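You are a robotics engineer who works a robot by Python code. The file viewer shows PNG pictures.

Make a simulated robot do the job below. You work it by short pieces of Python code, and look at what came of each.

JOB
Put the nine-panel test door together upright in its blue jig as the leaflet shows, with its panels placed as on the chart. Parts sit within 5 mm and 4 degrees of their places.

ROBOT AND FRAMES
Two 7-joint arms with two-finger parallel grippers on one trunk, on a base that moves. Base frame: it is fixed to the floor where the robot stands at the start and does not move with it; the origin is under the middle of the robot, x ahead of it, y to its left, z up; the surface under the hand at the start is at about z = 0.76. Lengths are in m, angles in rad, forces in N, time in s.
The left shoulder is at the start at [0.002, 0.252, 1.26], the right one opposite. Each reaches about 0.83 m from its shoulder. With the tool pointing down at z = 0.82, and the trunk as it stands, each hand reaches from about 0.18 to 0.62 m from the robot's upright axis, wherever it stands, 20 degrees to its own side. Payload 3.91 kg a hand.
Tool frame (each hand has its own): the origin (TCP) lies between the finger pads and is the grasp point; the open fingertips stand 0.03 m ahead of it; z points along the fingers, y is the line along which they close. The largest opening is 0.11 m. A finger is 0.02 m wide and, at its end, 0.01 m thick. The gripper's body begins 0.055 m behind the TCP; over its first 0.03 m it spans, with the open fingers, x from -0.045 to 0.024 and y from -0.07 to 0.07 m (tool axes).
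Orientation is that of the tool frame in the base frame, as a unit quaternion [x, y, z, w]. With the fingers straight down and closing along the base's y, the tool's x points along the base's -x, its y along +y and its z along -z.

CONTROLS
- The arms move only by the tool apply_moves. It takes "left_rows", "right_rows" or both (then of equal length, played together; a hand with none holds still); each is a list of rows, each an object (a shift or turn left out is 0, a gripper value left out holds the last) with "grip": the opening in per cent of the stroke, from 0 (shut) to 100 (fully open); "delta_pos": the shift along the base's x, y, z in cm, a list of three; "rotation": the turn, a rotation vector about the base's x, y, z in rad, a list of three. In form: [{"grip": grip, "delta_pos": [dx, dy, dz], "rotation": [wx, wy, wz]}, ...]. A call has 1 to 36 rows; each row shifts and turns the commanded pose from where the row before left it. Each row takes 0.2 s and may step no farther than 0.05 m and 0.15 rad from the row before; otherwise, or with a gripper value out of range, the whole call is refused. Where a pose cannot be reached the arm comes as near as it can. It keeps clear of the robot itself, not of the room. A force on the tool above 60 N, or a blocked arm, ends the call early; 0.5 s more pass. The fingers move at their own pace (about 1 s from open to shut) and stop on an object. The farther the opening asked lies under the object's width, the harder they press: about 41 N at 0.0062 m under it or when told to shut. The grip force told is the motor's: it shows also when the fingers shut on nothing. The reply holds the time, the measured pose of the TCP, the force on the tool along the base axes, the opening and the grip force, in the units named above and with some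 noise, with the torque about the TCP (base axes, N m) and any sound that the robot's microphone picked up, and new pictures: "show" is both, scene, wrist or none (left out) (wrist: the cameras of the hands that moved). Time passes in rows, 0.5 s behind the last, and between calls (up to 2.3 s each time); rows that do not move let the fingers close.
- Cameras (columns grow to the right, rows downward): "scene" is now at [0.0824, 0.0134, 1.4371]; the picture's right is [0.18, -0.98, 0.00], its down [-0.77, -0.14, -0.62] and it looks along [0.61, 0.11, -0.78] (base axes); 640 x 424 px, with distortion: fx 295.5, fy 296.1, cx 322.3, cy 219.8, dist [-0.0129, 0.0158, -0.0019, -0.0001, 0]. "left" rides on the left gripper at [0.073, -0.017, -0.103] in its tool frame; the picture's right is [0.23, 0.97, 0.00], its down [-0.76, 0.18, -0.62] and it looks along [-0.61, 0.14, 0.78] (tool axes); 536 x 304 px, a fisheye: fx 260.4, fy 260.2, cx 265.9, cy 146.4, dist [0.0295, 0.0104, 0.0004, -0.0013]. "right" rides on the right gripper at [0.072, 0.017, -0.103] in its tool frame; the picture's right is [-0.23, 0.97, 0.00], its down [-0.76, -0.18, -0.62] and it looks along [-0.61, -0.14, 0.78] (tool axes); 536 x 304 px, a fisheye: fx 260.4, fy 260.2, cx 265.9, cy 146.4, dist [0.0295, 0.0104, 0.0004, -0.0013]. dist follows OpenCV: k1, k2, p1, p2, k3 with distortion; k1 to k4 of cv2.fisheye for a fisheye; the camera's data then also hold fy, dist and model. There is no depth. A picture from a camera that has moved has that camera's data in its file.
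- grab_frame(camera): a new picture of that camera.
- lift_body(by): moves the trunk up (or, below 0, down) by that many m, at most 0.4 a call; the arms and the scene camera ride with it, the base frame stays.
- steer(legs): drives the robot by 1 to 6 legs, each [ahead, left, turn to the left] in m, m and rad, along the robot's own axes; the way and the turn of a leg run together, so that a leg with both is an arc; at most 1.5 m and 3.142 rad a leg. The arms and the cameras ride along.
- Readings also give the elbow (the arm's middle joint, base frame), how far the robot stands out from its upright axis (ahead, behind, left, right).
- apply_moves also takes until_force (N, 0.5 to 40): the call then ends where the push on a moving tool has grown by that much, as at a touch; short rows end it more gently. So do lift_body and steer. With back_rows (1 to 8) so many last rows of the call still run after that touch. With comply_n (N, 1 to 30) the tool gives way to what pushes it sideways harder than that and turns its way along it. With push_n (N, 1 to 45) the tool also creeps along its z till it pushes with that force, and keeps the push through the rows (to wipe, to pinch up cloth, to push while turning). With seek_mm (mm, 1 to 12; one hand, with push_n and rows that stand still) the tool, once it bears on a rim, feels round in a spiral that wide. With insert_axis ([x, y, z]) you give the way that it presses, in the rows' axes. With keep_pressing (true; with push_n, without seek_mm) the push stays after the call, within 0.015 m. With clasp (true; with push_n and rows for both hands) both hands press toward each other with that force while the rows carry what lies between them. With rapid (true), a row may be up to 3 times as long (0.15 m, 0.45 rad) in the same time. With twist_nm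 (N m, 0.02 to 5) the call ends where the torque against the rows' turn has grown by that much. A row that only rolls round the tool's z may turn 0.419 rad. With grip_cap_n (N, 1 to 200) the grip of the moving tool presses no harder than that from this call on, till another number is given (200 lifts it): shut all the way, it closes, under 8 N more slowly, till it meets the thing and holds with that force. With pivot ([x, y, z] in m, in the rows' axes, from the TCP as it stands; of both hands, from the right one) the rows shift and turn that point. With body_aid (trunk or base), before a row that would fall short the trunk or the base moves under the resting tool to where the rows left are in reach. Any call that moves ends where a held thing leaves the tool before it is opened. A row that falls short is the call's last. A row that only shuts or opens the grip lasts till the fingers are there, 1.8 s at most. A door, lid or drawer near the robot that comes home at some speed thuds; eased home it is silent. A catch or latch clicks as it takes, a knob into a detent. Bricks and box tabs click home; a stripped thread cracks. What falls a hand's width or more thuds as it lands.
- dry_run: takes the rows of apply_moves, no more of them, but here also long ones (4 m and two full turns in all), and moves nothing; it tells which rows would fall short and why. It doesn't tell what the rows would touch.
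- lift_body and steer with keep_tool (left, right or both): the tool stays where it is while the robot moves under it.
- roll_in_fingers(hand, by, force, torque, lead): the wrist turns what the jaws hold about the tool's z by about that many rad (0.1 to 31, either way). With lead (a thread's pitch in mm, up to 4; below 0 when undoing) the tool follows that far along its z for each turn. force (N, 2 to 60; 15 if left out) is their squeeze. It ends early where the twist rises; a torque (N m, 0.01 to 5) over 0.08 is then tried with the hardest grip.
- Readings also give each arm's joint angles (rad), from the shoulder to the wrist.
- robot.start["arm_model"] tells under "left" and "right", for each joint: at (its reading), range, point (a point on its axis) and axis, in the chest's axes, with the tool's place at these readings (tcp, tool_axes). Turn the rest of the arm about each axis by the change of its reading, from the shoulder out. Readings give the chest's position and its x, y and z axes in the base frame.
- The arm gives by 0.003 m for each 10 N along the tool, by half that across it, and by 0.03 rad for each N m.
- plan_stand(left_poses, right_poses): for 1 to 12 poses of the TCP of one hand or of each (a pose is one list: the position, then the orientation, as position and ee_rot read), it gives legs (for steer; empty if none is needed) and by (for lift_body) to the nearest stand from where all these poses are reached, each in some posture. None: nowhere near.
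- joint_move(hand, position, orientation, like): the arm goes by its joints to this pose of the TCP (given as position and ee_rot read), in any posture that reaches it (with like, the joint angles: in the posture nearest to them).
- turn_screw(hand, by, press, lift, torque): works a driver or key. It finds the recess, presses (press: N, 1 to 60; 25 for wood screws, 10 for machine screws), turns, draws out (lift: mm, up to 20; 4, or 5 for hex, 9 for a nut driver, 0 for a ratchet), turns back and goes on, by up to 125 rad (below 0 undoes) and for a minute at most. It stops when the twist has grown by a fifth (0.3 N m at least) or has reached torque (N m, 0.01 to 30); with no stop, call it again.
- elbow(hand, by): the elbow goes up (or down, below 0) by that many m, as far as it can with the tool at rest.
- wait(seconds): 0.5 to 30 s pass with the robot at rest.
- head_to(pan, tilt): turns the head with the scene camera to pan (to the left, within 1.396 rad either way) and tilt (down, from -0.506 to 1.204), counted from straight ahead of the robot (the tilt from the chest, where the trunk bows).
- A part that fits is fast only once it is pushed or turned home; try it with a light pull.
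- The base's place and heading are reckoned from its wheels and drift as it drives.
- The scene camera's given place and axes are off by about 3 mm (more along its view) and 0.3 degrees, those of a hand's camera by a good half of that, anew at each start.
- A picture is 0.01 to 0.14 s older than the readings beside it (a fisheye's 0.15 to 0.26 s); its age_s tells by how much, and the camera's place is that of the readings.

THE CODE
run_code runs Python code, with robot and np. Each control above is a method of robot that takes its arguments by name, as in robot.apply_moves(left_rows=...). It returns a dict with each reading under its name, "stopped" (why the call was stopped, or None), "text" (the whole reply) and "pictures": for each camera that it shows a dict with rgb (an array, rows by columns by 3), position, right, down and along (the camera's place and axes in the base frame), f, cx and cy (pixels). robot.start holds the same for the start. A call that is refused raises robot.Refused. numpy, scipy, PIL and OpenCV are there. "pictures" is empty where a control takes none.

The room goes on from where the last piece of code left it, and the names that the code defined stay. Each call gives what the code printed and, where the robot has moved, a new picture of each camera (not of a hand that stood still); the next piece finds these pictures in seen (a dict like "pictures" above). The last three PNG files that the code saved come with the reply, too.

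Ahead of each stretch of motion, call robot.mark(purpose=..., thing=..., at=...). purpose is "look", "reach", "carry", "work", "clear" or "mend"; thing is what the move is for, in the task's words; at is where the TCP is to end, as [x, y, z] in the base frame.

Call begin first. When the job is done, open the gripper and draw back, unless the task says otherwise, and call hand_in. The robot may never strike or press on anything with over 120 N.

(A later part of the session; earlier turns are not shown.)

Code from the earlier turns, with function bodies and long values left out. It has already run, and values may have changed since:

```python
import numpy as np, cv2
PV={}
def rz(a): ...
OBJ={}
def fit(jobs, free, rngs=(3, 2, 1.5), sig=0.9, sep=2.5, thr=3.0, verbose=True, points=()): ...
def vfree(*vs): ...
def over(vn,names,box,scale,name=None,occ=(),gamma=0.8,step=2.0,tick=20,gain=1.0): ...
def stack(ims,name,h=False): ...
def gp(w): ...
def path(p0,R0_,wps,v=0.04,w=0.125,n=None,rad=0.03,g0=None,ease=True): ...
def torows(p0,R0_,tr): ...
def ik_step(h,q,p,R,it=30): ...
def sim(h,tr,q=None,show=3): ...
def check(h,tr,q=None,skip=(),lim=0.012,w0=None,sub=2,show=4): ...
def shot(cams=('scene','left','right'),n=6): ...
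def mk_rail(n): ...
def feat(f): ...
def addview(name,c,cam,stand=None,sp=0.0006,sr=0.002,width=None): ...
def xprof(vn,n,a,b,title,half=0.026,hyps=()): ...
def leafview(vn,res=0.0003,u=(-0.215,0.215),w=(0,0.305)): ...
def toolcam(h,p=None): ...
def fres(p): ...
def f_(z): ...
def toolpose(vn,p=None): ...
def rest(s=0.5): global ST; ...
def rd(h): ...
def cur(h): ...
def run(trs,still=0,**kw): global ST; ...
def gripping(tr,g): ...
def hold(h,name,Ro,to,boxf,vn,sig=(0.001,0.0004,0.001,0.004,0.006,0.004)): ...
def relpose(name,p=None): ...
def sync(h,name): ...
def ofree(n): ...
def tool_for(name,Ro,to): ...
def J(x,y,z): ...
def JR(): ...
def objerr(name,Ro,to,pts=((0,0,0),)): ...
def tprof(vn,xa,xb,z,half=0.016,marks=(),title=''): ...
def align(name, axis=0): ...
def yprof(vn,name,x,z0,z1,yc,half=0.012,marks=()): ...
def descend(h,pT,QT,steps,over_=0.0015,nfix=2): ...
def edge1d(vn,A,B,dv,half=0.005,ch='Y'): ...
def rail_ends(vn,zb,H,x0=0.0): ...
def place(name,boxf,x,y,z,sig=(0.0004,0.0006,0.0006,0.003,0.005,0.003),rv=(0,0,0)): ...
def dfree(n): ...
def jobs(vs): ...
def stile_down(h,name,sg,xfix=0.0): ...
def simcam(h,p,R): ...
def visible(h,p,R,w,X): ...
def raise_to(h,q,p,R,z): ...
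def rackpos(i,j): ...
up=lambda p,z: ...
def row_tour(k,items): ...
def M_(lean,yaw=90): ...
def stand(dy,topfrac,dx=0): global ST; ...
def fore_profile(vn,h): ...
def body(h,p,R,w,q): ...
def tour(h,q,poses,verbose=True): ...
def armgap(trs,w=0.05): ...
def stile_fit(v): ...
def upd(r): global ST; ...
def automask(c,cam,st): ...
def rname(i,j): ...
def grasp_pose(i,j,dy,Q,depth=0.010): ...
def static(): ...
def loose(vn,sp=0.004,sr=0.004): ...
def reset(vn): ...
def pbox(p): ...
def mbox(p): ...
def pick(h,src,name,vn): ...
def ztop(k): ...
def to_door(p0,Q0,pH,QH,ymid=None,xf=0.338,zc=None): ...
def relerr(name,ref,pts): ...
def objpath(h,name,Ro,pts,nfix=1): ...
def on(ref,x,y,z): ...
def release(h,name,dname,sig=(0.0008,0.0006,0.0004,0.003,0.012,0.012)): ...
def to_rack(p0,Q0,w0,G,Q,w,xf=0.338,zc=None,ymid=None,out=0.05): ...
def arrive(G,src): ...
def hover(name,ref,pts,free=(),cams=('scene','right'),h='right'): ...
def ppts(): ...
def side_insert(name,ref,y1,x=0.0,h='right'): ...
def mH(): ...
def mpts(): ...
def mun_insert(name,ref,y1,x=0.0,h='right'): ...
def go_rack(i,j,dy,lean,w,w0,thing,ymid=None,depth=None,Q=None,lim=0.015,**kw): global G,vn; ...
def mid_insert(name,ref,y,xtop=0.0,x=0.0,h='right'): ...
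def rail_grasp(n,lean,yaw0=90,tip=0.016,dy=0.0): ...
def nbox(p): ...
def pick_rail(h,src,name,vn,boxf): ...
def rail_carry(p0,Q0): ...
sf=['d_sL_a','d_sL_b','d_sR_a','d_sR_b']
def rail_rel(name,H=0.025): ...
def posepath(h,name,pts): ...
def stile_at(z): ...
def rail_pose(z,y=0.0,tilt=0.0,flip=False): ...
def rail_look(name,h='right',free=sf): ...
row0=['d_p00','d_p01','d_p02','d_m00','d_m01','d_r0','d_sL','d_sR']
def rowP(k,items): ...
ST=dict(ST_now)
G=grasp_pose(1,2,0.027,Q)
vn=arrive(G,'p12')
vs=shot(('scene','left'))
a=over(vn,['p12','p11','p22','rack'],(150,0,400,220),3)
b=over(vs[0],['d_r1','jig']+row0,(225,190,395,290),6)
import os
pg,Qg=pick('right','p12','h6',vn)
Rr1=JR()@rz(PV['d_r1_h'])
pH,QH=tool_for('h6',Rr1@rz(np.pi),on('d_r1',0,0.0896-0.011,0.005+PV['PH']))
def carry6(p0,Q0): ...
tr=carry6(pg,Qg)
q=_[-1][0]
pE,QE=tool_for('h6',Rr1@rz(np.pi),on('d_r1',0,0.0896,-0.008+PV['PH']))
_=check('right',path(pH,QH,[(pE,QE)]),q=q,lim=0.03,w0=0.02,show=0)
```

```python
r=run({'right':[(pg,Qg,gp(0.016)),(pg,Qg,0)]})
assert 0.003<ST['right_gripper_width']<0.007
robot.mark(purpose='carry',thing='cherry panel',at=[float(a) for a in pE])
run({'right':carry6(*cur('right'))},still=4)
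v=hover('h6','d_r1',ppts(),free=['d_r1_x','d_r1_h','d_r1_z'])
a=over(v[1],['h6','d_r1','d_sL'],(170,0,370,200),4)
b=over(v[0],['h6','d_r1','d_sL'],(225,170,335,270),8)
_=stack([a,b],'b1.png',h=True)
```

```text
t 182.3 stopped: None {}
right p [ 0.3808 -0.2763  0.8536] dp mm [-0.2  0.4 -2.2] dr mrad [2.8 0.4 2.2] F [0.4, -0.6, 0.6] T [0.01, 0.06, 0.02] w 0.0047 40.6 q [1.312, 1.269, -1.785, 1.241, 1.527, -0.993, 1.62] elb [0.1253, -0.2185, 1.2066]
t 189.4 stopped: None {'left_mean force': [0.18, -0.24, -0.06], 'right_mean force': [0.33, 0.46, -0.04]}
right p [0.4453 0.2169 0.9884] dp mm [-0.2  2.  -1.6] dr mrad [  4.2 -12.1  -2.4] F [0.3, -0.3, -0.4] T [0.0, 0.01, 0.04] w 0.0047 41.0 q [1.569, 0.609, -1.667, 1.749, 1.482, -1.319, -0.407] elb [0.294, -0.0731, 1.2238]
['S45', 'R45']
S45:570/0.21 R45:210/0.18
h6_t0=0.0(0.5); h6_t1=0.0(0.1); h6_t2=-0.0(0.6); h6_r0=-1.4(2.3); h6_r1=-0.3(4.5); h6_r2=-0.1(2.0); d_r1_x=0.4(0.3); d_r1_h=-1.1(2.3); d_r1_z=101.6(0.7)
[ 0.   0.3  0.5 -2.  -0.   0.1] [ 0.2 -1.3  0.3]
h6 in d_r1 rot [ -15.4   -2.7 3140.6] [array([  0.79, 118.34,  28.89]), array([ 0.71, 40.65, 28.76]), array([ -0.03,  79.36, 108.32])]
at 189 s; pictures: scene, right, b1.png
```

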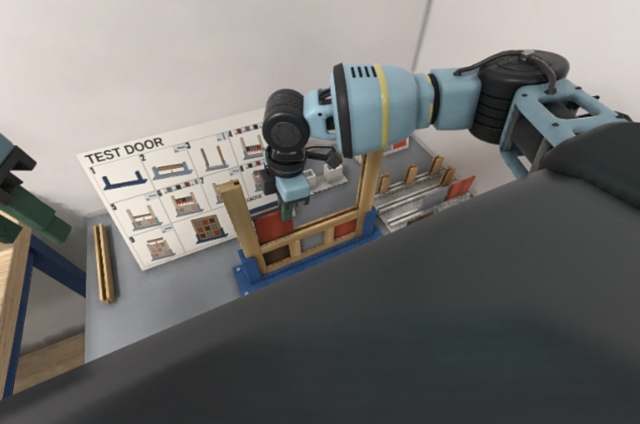

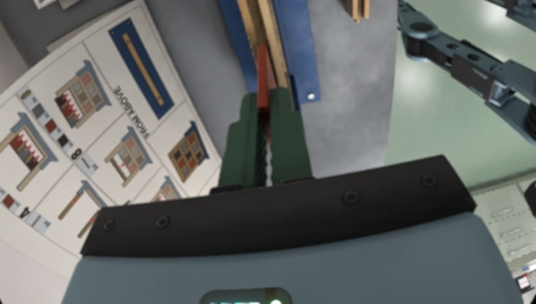

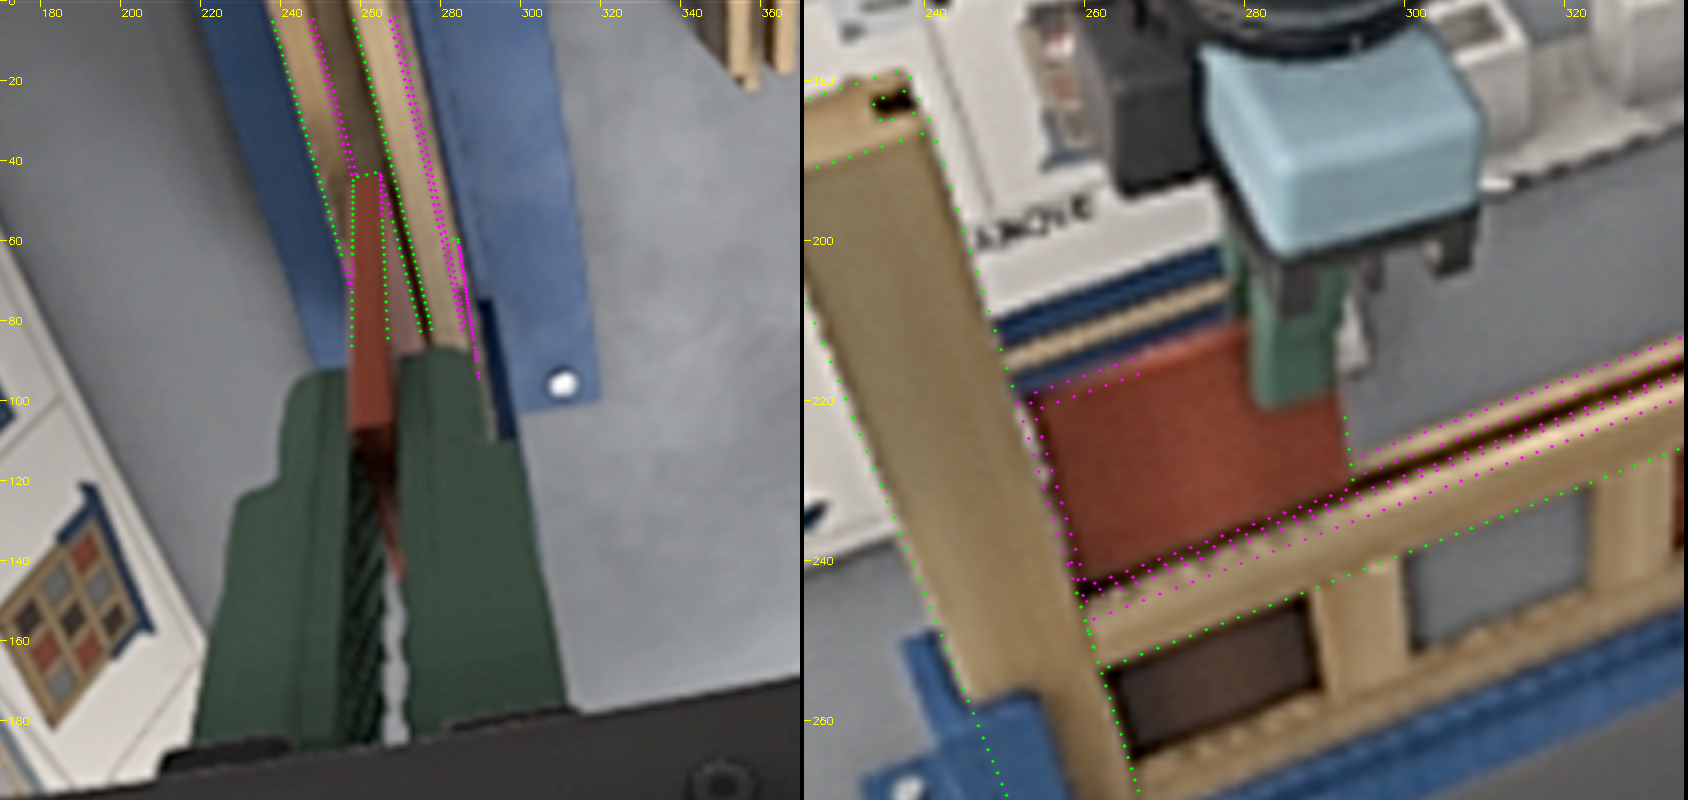

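```python
PV['d_r1_a']=0
run({'right':side_insert('h6','d_r1',0.0898)},until_force=4)
rest(0.5); print(ST['right_mean force'],ST['right_wrist_torque'])
v=hover('h6','d_r1',ppts())
a=over(v[1],['h6','d_r1','d_sL'],(170,0,370,200),4)
b=over(v[0],['h6','d_r1','d_sL'],(225,170,335,270),8)
_=stack([a,b],'b2.png',h=True)
```

```text
t 192.7 stopped: stopped in row 13 (right hand): the force on the tool changed by as much as was asked; the commanded pose now lies on the row's line, as far along as the tool got {'stopped in row 13 (right hand)': "the force on the tool changed by as much as was asked; the commanded pose now lies on the row's line, as far along as the tool got"}
right p [0.4442 0.2259 0.9776] dp mm [-1.6 -0.2  5.2] dr mrad [-1.   0.6 -1.8] F [0.7, 0.2, 0.6] T [0.0, 0.01, -0.01] w 0.0047 41.7 q [1.548, 0.572, -1.67, 1.716, 1.471, -1.316, -0.401] elb [0.3002, -0.0629, 1.2195]
[-0.07, -0.03, -0.24] [-0.02, 0.0, 0.02]
['S46', 'R46']
S46:583/0.21 R46:182/0.25
h6_t0=-0.1(0.5); h6_t1=0.0(0.2); h6_t2=-0.0(0.6); h6_r0=-0.1(2.6); h6_r1=-0.3(4.6); h6_r2=0.0(2.0)
[-0.5  0.1  0.8 -1.8 -2.3 -0.5] [-0.6 -1.9  0.9]
h6 in d_r1 rot [   0.4    4.6 3139.8] [array([  0.23, 127.84,  17.68]), array([ 0.08, 50.14, 17.9 ]), array([ 0.17, 89.22, 97.29])]
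at 193 s; pictures: scene, right, b2.png
```

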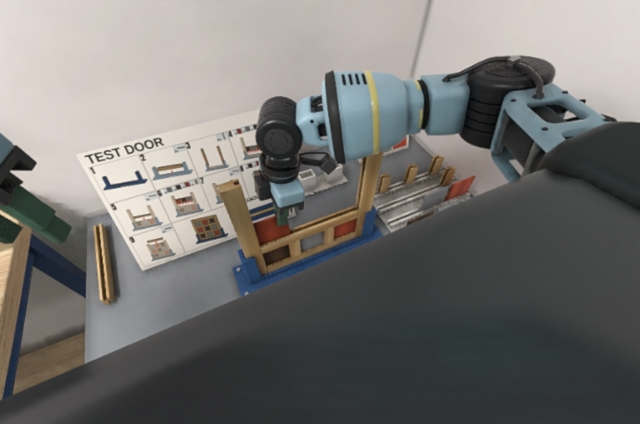

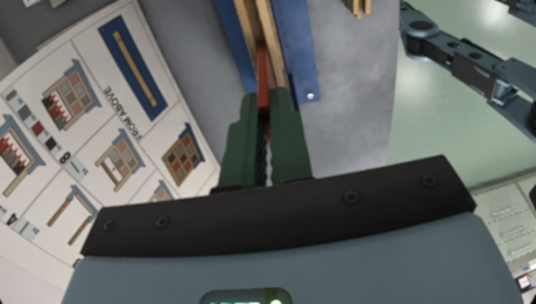

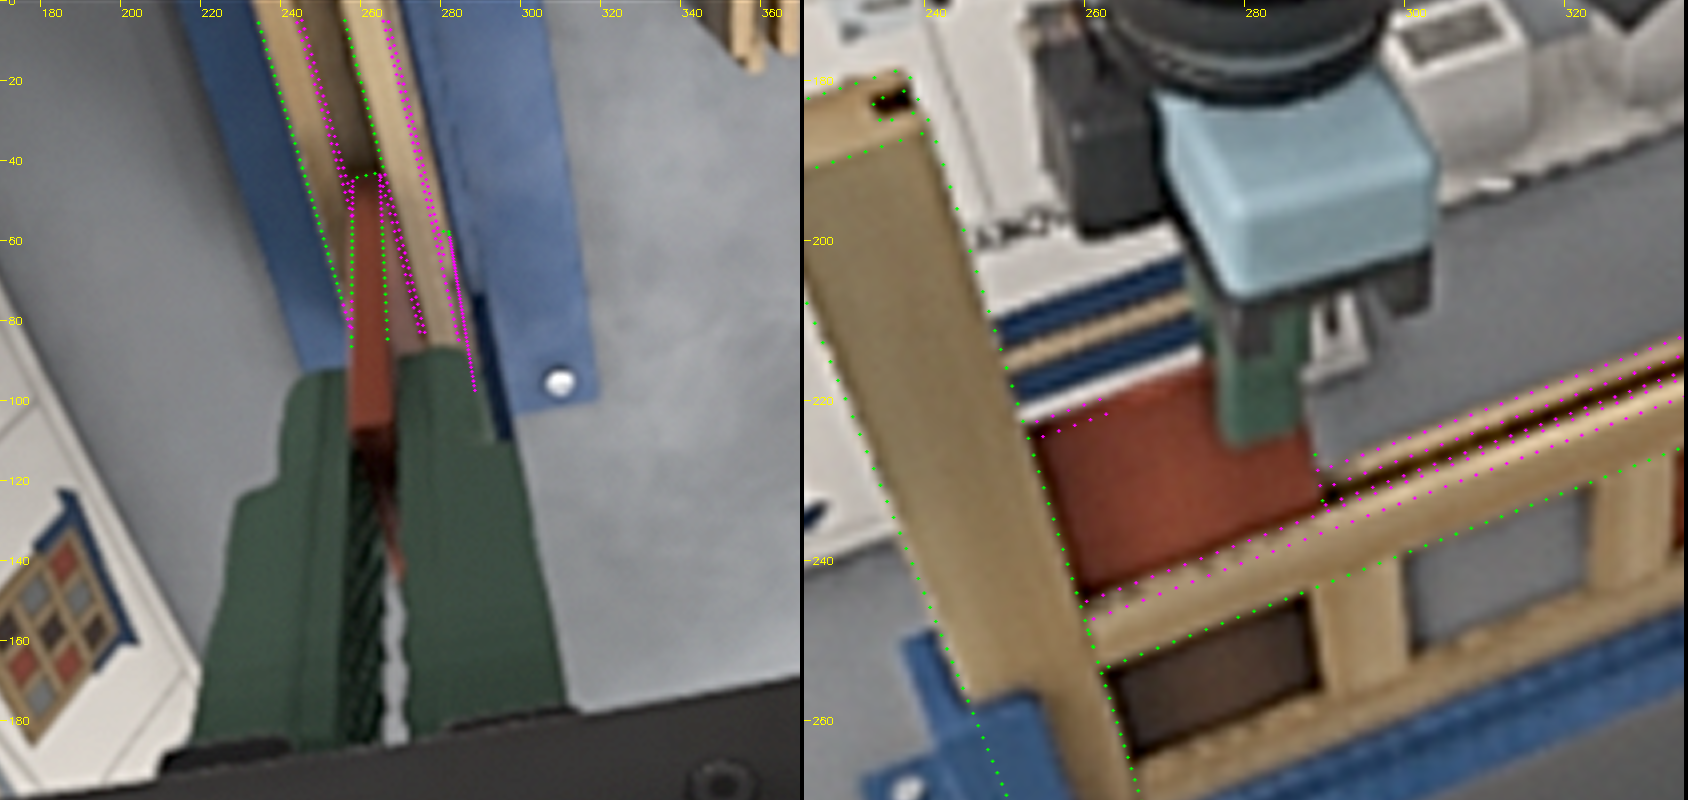

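```python
release('right','h6','d_p10')
tr=go_rack(1,1,0.027,20,0.022,0.02,'',zc=1.02)
q=sim('right',tr,show=0)[-1][0]
for lean in (10,15,20,25):
    Q=M_(lean); pD=on('d_r1',0,-0.0896+0.027,PV['PH']-0.008-0.01)-0.02*Q.apply([0,0,1])
    qq,_e=ik_step('right',np.array(ST['right_joint angles']),pD,Q,100)
    print(lean,end=' '); _=check('right',[(pD,Q,gp(0.02))],q=qq,lim=0.04,w0=0.02,show=0)
```

```text
d_p10 [  0.6  89.2 198.9]
right 20 rows; near: {'body-d_sL': '22@0', 'finger-d_p10': '7@0', 'finger-p11': '8@18', 'finger-p10': '15@19', 'finger-p21': '23@19'} maxerr 0.0000
10 right 1 rows; near: {'cam-d_sR': '-2@0'} maxerr 0.0000
15 right 1 rows; near: {'cam-d_sR': '7@0'} maxerr 0.0000
20 right 1 rows; near: {'cam-d_sR': '20@0'} maxerr 0.0000
25 right 1 rows; near: {'cam-d_sR': '32@0'} maxerr 0.0000
at 193 s; pictures: none, as the robot has not moved
```

```python
tr=go_rack(1,1,0.027,24,0.022,0.02,'',zc=1.02)
robot.mark(purpose='reach',thing='primed panel',at=[float(a) for a in G])
run({'right':tr},still=4)
vn=arrive(G,'p11')
_=over(vn,['p11','p10','p21','p22','rack'],(150,0,400,220),4,'b3.png')
pg,Qg=pick('right','p11','h7',vn)
pH,QH=tool_for('h7',Rr1,on('d_r1',0,-0.0896+0.011,0.005+PV['PH'])); print(pH)
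kw=dict(ymid=0.135,zc=1.05)
_=check('right',to_door(pg,Qg,pH,QH,**kw),lim=0.03,w0=0.005,show=0)
pE,QE=tool_for('h7',Rr1,on('d_r1',0,-0.0896,-0.008+PV['PH']))
```

```text
right 20 rows; near: {'body-d_sL': '22@0', 'finger-d_p10': '7@0', 'finger-p11': '8@18', 'finger-p10': '14@19', 'finger-p21': '23@19'} maxerr 0.0000
t 198.3 stopped: None {'left_mean force': [-0.01, 0.0, 0.4], 'right_mean force': [0.2, -0.04, -0.29]}
right p [ 0.3832 -0.1752  0.8551] dp mm [ 1.5 -0.6  0.8] dr mrad [ 4.4 -3.2  0.3] F [0.2, 0.6, -0.2] T [0.0, 0.02, 0.01] w 0.0215 0.0 q [1.41, 1.169, -1.937, 1.634, 1.021, -1.211, -0.84] elb [0.1544, -0.2009, 1.2092]
['R47']
R47:1134/0.20
p11_dy=0.9(0.5); p11_b=1.0(1.8)
[ 0.7  0.9  0.4 -2.1  1.4  0.7] [ 1.2 -0.1  0.6]
top in tool mm [27.9  1.2 22. ]
[0.4448 0.12   0.9891]
right 19 rows; near: {'held-room': '12@0', 'held-rack': '-0@0', 'finger-p10': '14@0', 'held-p10': '16@0', 'held-d_sR': '5@17', 'held-d_r1': '5@18', 'held-d_m01': '22@18', 'held-d_p02': '25@18', 'held-d_p01': '24@18'} maxerr 0.0000
at 198 s; pictures: scene, right, b3.png
```

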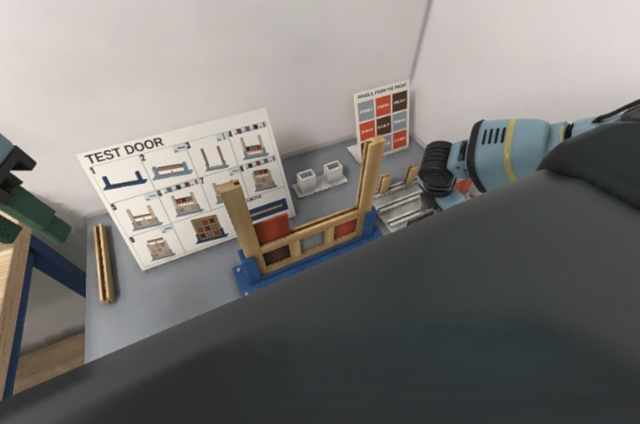

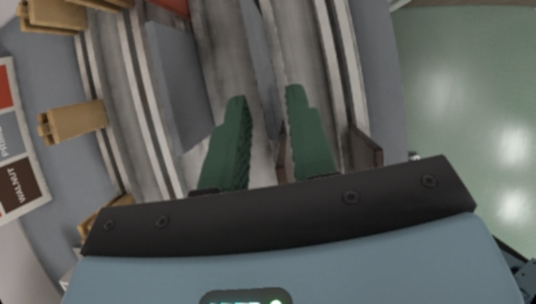

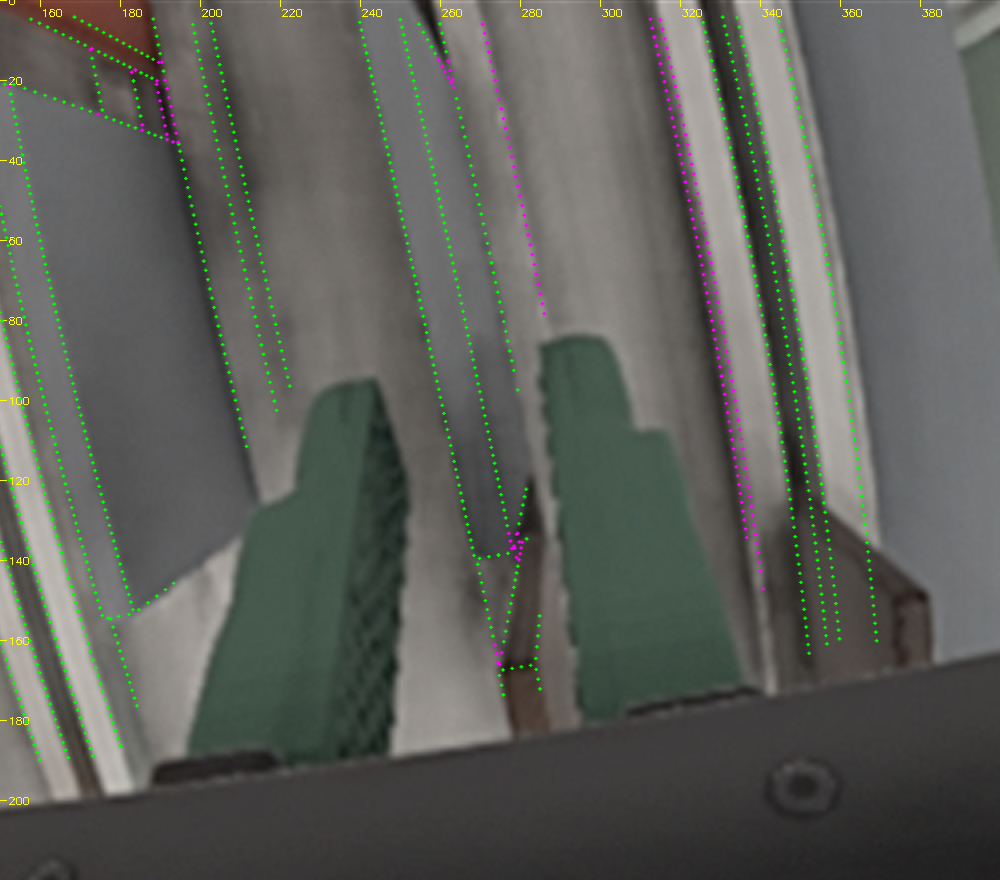

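```python
kw=dict(ymid=0.15,zc=1.05)
r=run({'right':[(pg,Qg,gp(0.016)),(pg,Qg,0)]})
assert 0.003<ST['right_gripper_width']<0.007
robot.mark(purpose='carry',thing='primed panel',at=[float(a) for a in pE])
run({'right':to_door(*cur('right'),pH,QH,**kw)},still=4)
v=hover('h7','d_r1',ppts(),free=['d_r1_x','d_r1_h'])
a=over(v[1],['h7','d_r1','d_sR','d_p10'],(170,0,370,200),4)
b=over(v[0],['h7','d_r1','d_sR'],(285,150,395,250),8)
_=stack([a,b],'b1.png',h=True)
```

```text
t 199.5 stopped: None {}
right p [ 0.3816 -0.1737  0.8545] dp mm [-0.1  1.  -0.4] dr mrad [-6.2 -1.9 -0.3] F [-0.3, -0.5, 2.2] T [-0.14, 0.04, 0.0] w 0.0046 40.6 q [1.41, 1.169, -1.939, 1.639, 1.014, -1.218, -0.831] elb [0.1522, -0.2013, 1.2077]
t 204.2 stopped: None {'left_mean force': [-0.26, 0.01, 0.0], 'right_mean force': [0.08, -0.17, -0.58]}
right p [0.4423 0.1192 0.9888] dp mm [-2.5 -0.8 -0.3] dr mrad [-3.5 -2.8  3. ] F [0.3, 0.3, -0.1] T [0.02, -0.03, 0.01] w 0.0046 40.8 q [1.696, 0.571, -1.881, 1.731, 1.374, -1.656, -0.372] elb [0.3029, -0.0622, 1.2562]
['S48', 'R48']
S48:585/0.21 R48:555/0.24
h7_t0=0.2(0.7); h7_t1=-0.1(0.1); h7_t2=-0.4(0.7); h7_r0=-2.9(2.1); h7_r1=1.0(4.9); h7_r2=-0.9(1.9); d_r1_x=0.3(0.3); d_r1_h=-0.3(2.6)
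[-0.6  1.   0.8 -3.4 -1.3  0.8] [0.5 0.6 0.3]
h7 in d_r1 rot [-3.6  0.5 -0.5] [array([  -1.88, -118.06,   30.74]), array([ -1.85, -40.37,  30.45]), array([ -1.83, -78.93, 110.09])]
at 204 s; pictures: scene, right, b1.png
```

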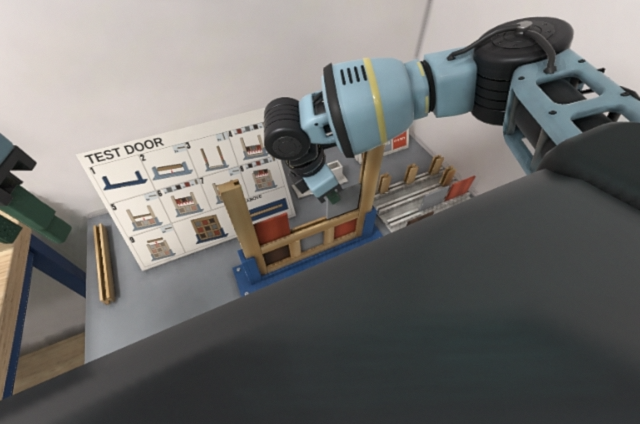

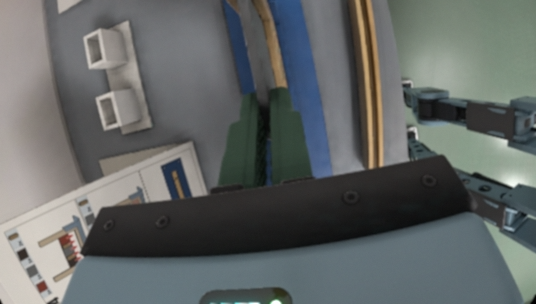

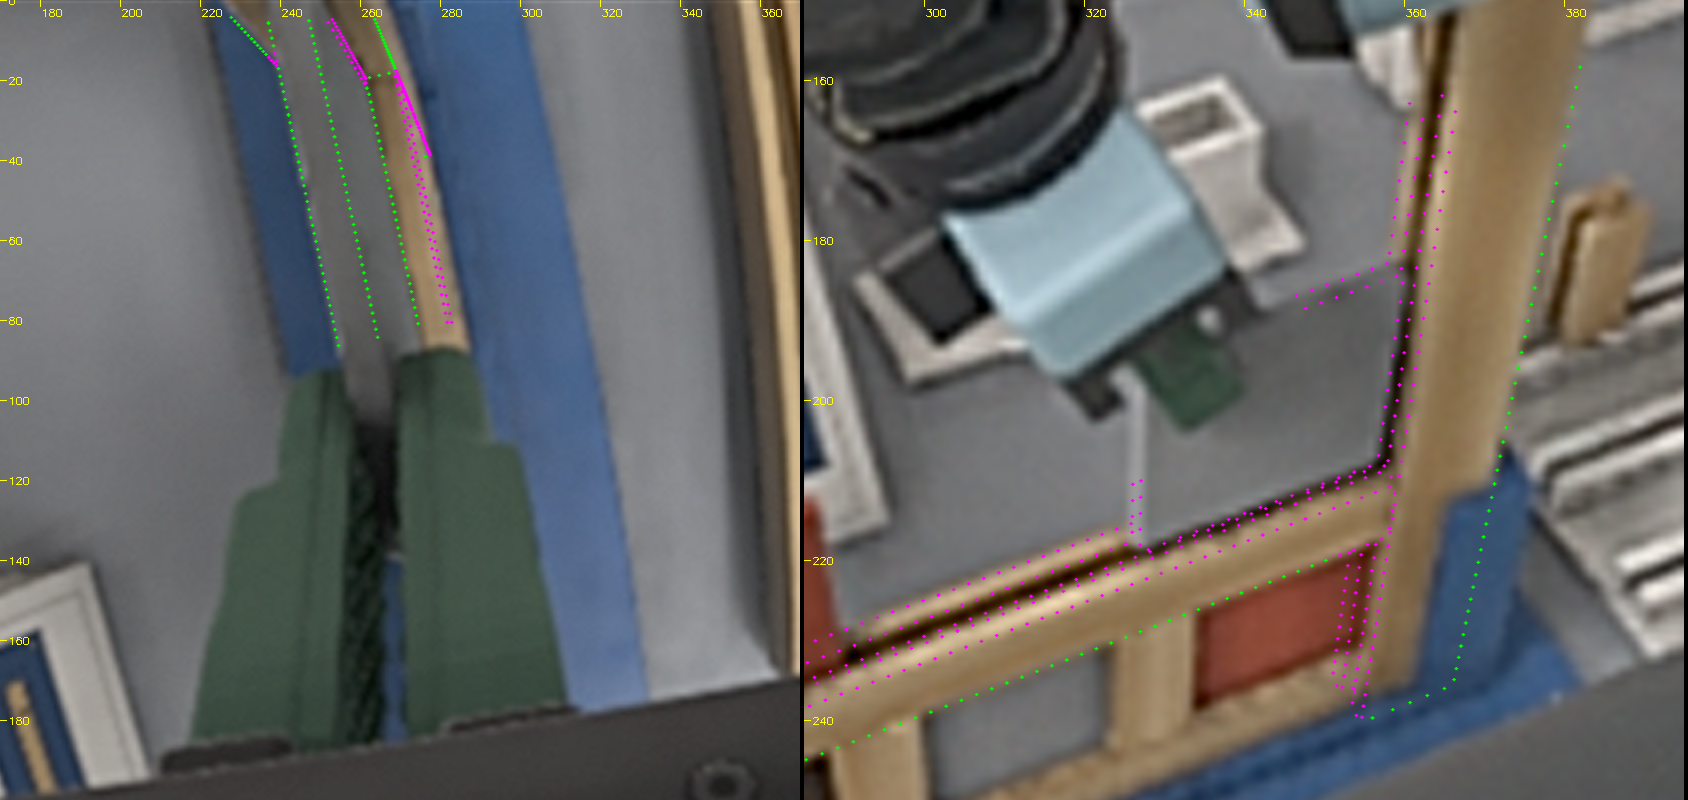

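```python
run({'right':side_insert('h7','d_r1',-0.0898,x=-0.0001)},until_force=4)
rest(0.5); print(ST['right_mean force'],ST['right_wrist_torque'])
v=hover('h7','d_r1',ppts())
a=over(v[1],['h7','d_r1','d_sR','d_p10'],(170,0,370,200),4)
b=over(v[0],['h7','d_r1','d_sR'],(285,150,395,250),8)
_=stack([a,b],'b2.png',h=True)
```

```text
t 207.5 stopped: stopped in row 14 (right hand): the force on the tool changed by as much as was asked; the commanded pose now lies on the row's line, as far along as the tool got {'stopped in row 14 (right hand)': "the force on the tool changed by as much as was asked; the commanded pose now lies on the row's line, as far along as the tool got"}
right p [0.4449 0.1082 0.9767] dp mm [ 0.5 -0.7  5.5] dr mrad [-4.4  0.2  1.6] F [0.1, -0.1, -0.2] T [-0.02, 0.01, 0.01] w 0.0046 40.9 q [1.686, 0.586, -1.904, 1.723, 1.354, -1.627, -0.387] elb [0.2996, -0.0679, 1.2501]
[0.15, 0.1, -0.75] [0.02, 0.01, 0.04]
['S49', 'R49']
S49:593/0.22 R49:596/0.24
h7_t0=0.1(0.7); h7_t1=-0.2(0.1); h7_t2=-0.3(0.7); h7_r0=0.8(2.9); h7_r1=0.5(5.0); h7_r2=-0.4(1.9)
[-0.3  1.3  1.5 -4.3  0.9  1.7] [ 0.2 -0.2  0. ]
h7 in d_r1 rot [-2.6  0.1  1.3] [array([   0.63, -128.87,   19.62]), array([  0.53, -51.17,  19.41]), array([  0.59, -89.81,  99.01])]
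at 208 s; pictures: scene, right, b2.png
```

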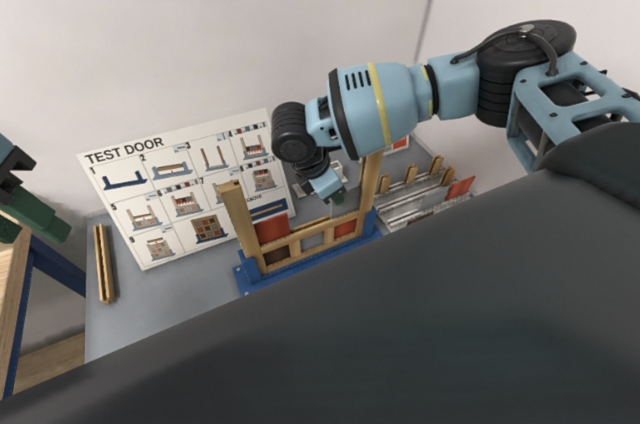

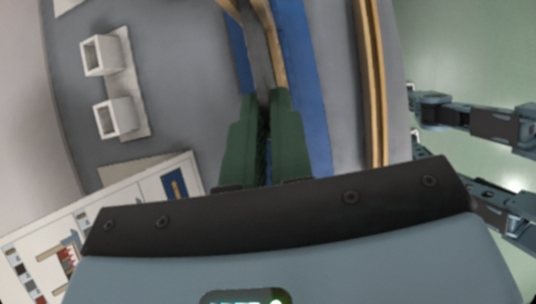

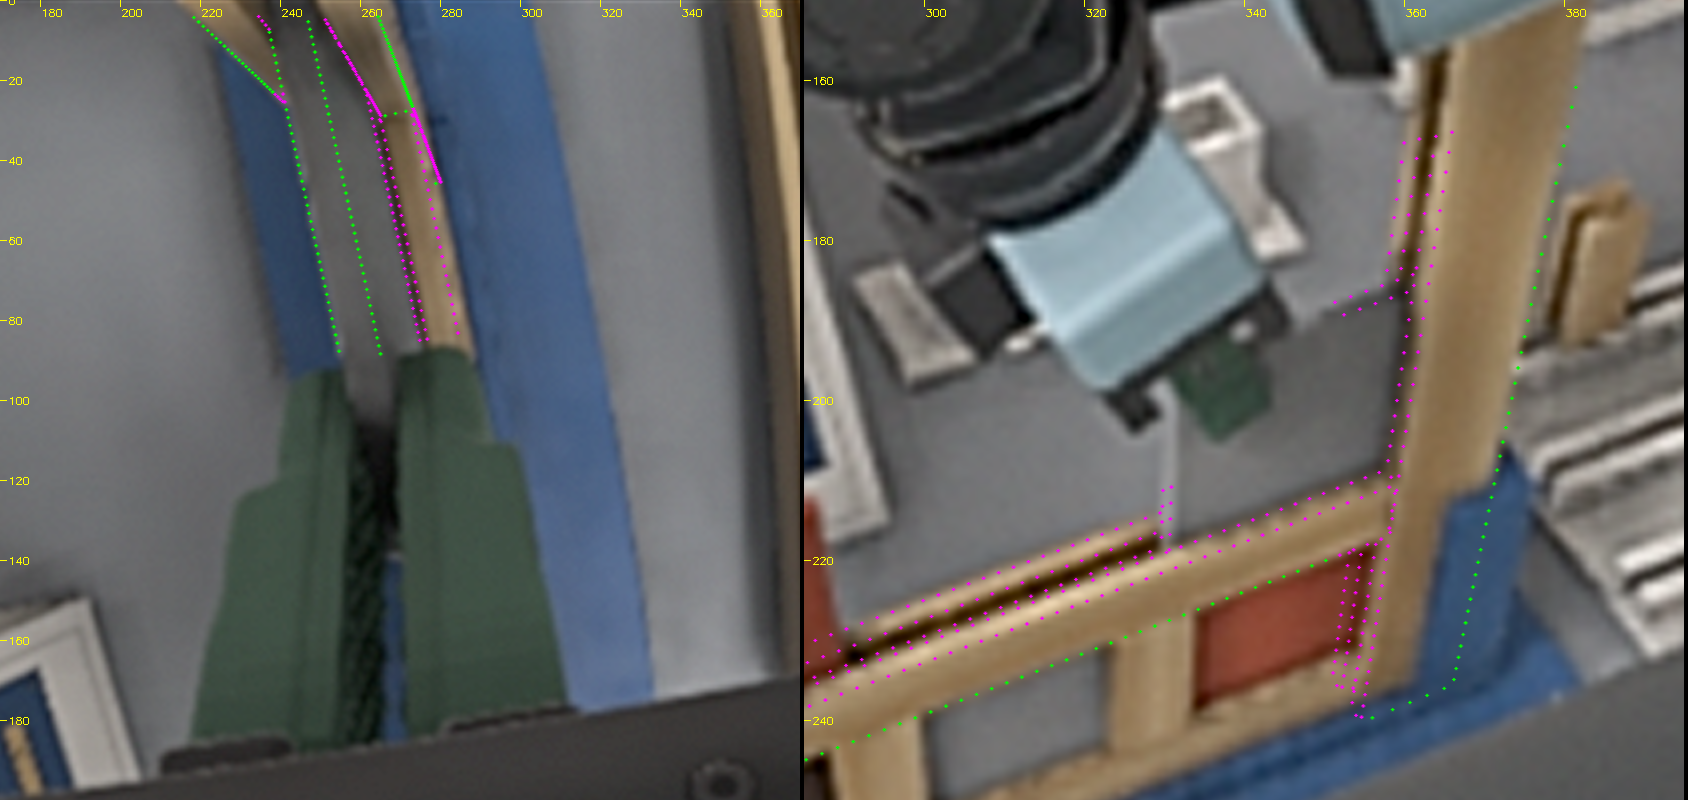

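```python
release('right','h7','d_p12'); place('d_p12',pbox,0.0005,-0.0898,0.1981,sig=(0.0008,0.0006,0.0006,0.003,0.012,0.012))
tr=go_rack(3,2,0.0,22,0.036,0.02,'',zc=1.03,ymid=0.13)
o=sim('right',tr,show=4)
print(robot.dry_run(right_rows=torows(*cur('right'),tr))['text'][:600])
```

```text
d_p12 [  0.9 -89.8 200.7]
right 22 rows; near: {'finger-d_p12': '7@0', 'finger-m32': '8@20', 'finger-m42': '9@21', 'finger-p22': '17@21'} maxerr 0.0000
3 tcp [0.416 0.119 1.028] q [ 1.77  0.62 -1.86  1.87  1.44 -1.72 -0.31] elb [ 0.294 -0.077  1.277] err 0.0000
7 tcp [0.338 0.059 1.021] q [ 1.79  0.89 -1.91  2.21  1.37 -1.72 -0.23] elb [ 0.239 -0.147  1.274] err 0.0000
11 tcp [ 0.344 -0.088  0.999] q [ 1.81  1.28 -2.    2.12  1.19 -1.59 -0.68] elb [ 0.129 -0.219  1.264] err 0.0000
15 tcp [ 0.42  -0.206  0.957] q [ 1.74  1.22 -2.03  1.6   1.21 -1.33 -1.07] elb [ 0.147 -0.211  1.255] err 0.0000
19 tcp [ 0.491 -0.298  0.892] q [ 1.49  0.92 -1.99  0.81  1.46 -1.06 -1.51] elb [ 0.224 -0.155  1.205] err 0.0000
21 tcp [ 0.491 -0.298  0.85 ] q [ 1.37  0.83 -1.96  0.64  1.52 -0.99 -1.57] elb [ 0.237 -0.133  1.174] err 0.0000
every row is in reach
at 208 s; pictures: scene
```

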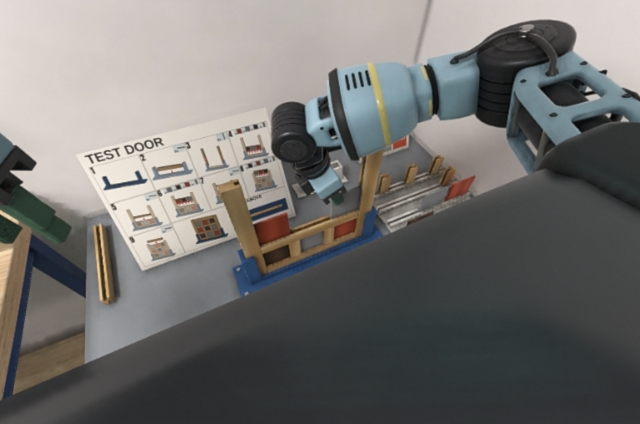

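```python
robot.mark(purpose='reach',thing='muntin',at=[float(a) for a in G])
run({'right':tr},still=4)
vn=arrive(G,'m32')
_=over(vn,['m32','m42','p22','rack'],(150,0,400,220),4,'b3.png')
pg,Qg=pick('right','m32','h8',vn)
pH,QH=tool_for('h8',Rr1,on('d_r1',0,-0.0448+0.011,0.005+mH())); print(pH)
kw=dict(ymid=0.16,zc=1.05)
_=check('right',to_door(pg,Qg,pH,QH,**kw),lim=0.03,w0=0.02,show=0)
pE,QE=tool_for('h8',Rr1,on('d_r1',0,-0.0448,-0.008+mH()))
```

```text
t 213.6 stopped: None {'left_mean force': [0.26, -0.25, 0.07], 'right_mean force': [0.35, -0.35, -0.17]}
right p [ 0.492  -0.2991  0.8518] dp mm [ 1.3 -0.9  1.4] dr mrad [ 5.5 -2.5 -4.2] F [-0.6, 0.2, -0.1] T [0.01, -0.02, -0.01] w 0.0355 0.1 q [1.361, 0.829, -1.946, 0.632, 1.52, -0.988, -1.58] elb [0.2374, -0.1353, 1.1742]
['R50']
R50:675/0.18
m32_dy=-0.2(0.2); m32_b=-4.2(1.6)
[-0.8  1.1  0.5 -2.  -1.5  0.8] [-0.4 -0.2  0.9]
top in tool mm [ 4.1 -0.1  9.6]
[0.4449 0.1379 0.98  ]
right 24 rows; near: {'held-room': '18@0', 'held-rack': '0@0', 'finger-p22': '24@0', 'finger-m42': '18@0', 'held-d_p12': '5@22', 'finger-d_p12': '8@22', 'held-d_r1': '5@23', 'held-d_m01': '22@23', 'held-d_p01': '24@23', 'held-d_p02': '28@23'} maxerr 0.0000
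at 214 s; pictures: scene, right, b3.png
```

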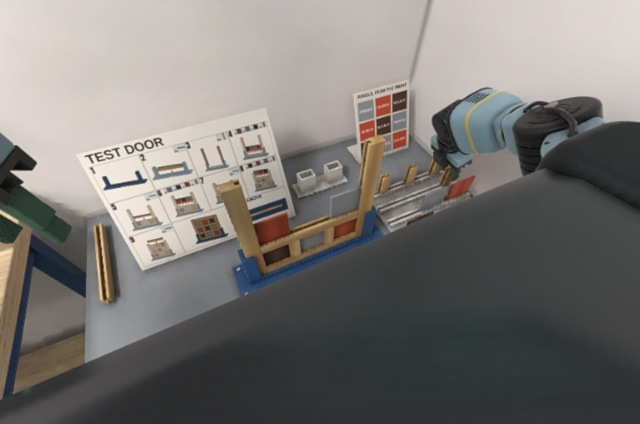

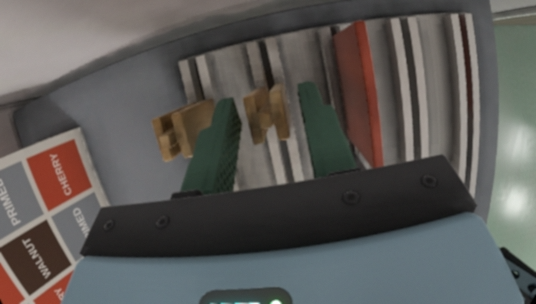

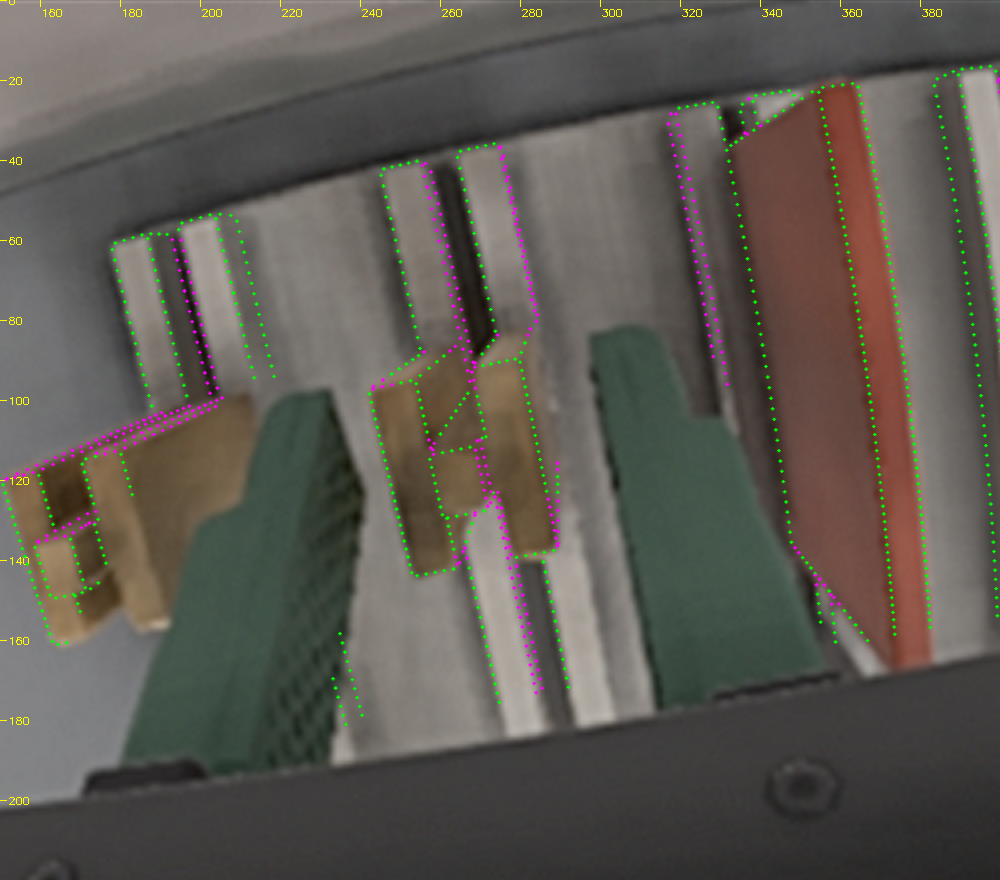

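```python
r=run({'right':[(pg,Qg,gp(0.03)),(pg,Qg,0)]})
assert 0.017<ST['right_gripper_width']<0.022
robot.mark(purpose='carry',thing='muntin',at=[float(a) for a in pE])
run({'right':to_door(*cur('right'),pH,QH,**kw)},still=4)
v=hover('h8','d_r1',mpts(),free=['d_r1_x','d_r1_h']+dfree('d_p12'))
relerr('d_p12','d_r1',[(0,PV['pW'],-PV['PH']),(0,PV['pW'],0)])
a=over(v[1],['h8','d_r1','d_sR','d_p12'],(170,0,370,200),4)
b=over(v[0],['h8','d_r1','d_sR','d_p12'],(285,150,395,250),8)
_=stack([a,b],'b1.png',h=True)
```

```text
t 214.6 stopped: None {}
right p [ 0.492  -0.2991  0.8519] dp mm [ 1.6 -0.7  0.6] dr mrad [-1.1  0.5 -1.6] F [0.0, 0.2, 0.8] T [0.0, 0.02, -0.01] w 0.0194 41.2 q [1.361, 0.829, -1.946, 0.632, 1.52, -0.988, -1.58] elb [0.2374, -0.1353, 1.1742]
t 220.3 stopped: None {'left_mean force': [-0.17, 0.23, 0.23], 'right_mean force': [0.01, 0.01, -0.27]}
right p [0.4435 0.1396 0.9787] dp mm [-1.4  1.7 -1.3] dr mrad [-2.5  2.3 -0.9] F [0.1, 0.5, 0.3] T [-0.01, -0.03, -0.01] w 0.0194 40.7 q [1.696, 0.532, -1.899, 1.707, 1.4, -1.604, -0.354] elb [0.3059, -0.0509, 1.2547]
['S51', 'R51']
S51:600/0.21 R51:568/0.21
h8_t0=0.3(0.4); h8_t1=-0.1(0.2); h8_t2=0.1(0.6); h8_r0=0.1(2.9); h8_r1=-0.8(4.2); h8_r2=0.0(2.0); d_r1_x=0.6(0.2); d_r1_h=-0.6(2.4); d_p12_x=1.3(0.3); d_p12_y=-89.6(0.4); d_p12_z=198.2(0.6); d_p12_a=0.3(3.0); d_p12_b=1.2(11.8); d_p12_h=-2.1(6.4)
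[ 0.5 -0.1  1.1 -1.1 -0.2  0.7] [ 1.  -0.8  1. ]
h8 in d_r1 rot [-1.9  3.5 -0.4] [array([ -0.84, -33.34,  29.75]), array([ -0.58, -33.21, 101.62])]
d_p12 in d_r1 rot [ 0.3  1.2 -1.6] [array([  0.75, -50.7 ,  17.05]), array([  0.84, -50.72,  96.55])]
at 220 s; pictures: scene, right, b1.png
```

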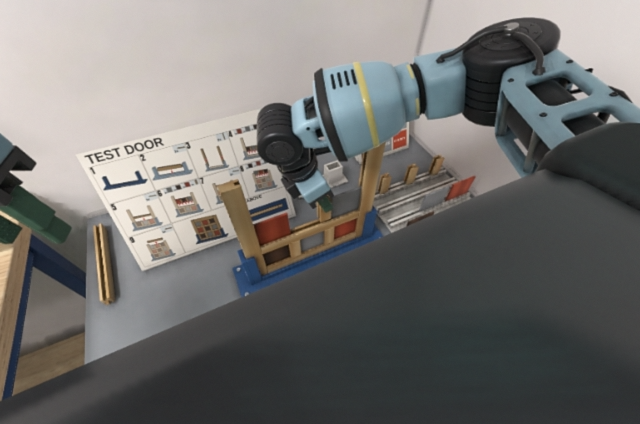

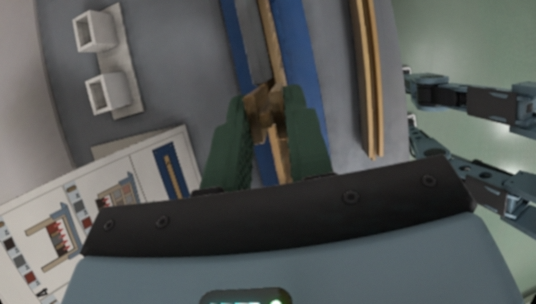

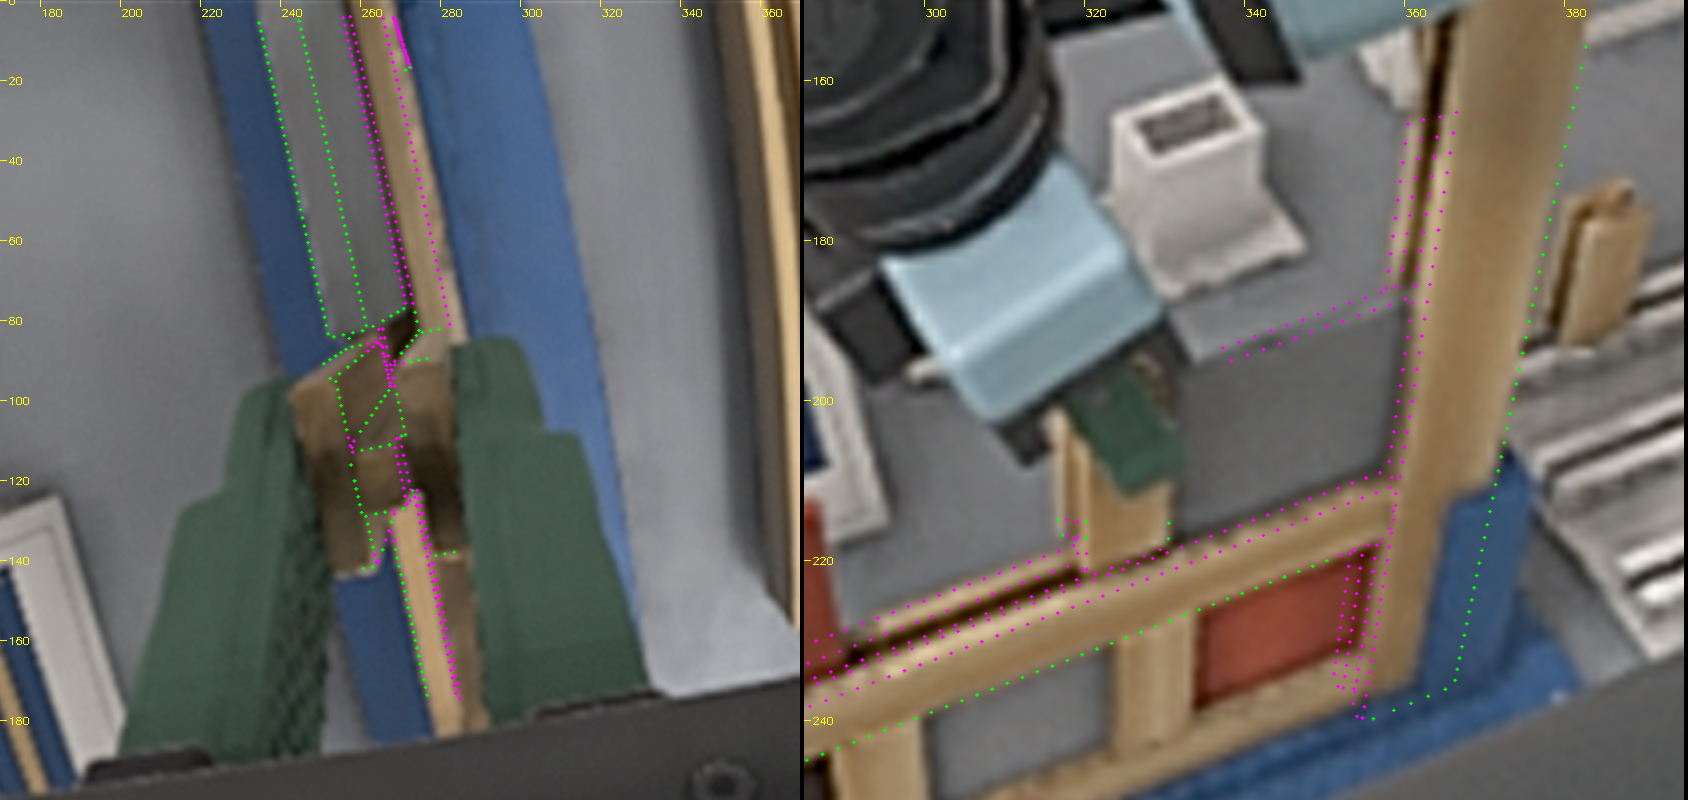

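```python
run({'right':mun_insert('h8','d_r1',-0.0452,x=0.0003)},until_force=4)
rest(0.5); print(ST['right_mean force'],ST['right_wrist_torque'])
v=hover('h8','d_r1',mpts(),free=dfree('d_p12'))
relerr('d_p12','d_r1',[(0,PV['pW'],-PV['PH']),(0,PV['pW'],0)])
a=over(v[1],['h8','d_r1','d_sR','d_p12'],(170,0,370,200),4)
b=over(v[0],['h8','d_r1','d_sR','d_p12'],(285,150,395,250),8)
_=stack([a,b],'b2.png',h=True)
```

```text
t 223.7 stopped: stopped in row 14 (right hand): the force on the tool changed by as much as was asked; the commanded pose now lies on the row's line, as far along as the tool got {'stopped in row 14 (right hand)': "the force on the tool changed by as much as was asked; the commanded pose now lies on the row's line, as far along as the tool got"}
right p [0.4452 0.1256 0.9679] dp mm [-0.  -1.2  4.9] dr mrad [-1.7  2.2 -1.6] F [0.1, 0.2, -0.3] T [0.02, -0.04, -0.03] w 0.0194 40.7 q [1.677, 0.555, -1.906, 1.702, 1.374, -1.585, -0.375] elb [0.3055, -0.056, 1.2471]
[-0.33, 0.48, 0.18] [0.02, 0.0, -0.02]
['S52', 'R52']
S52:591/0.22 R52:639/0.22
h8_t0=0.1(0.4); h8_t1=-0.0(0.2); h8_t2=-0.0(0.6); h8_r0=0.0(2.9); h8_r1=-0.0(4.2); h8_r2=0.1(2.0); d_p12_x=0.9(0.2); d_p12_y=-89.9(0.4); d_p12_z=198.2(0.6); d_p12_a=0.0(3.0); d_p12_b=-0.2(12.0); d_p12_h=-1.8(5.8)
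[-0.1  0.7  1.1 -3.5 -0.1 -0.7] [-0.3 -0.6 -2.4]
h8 in d_r1 rot [-0.6  1.5 -0.7] [array([  0.5 , -45.62,  18.25]), array([  0.61, -45.58,  90.12])]
d_p12 in d_r1 rot [ 0.  -0.2 -1.2] [array([  0.49, -51.05,  17.01]), array([  0.47, -51.05,  96.51])]
at 224 s; pictures: scene, right, b2.png
```

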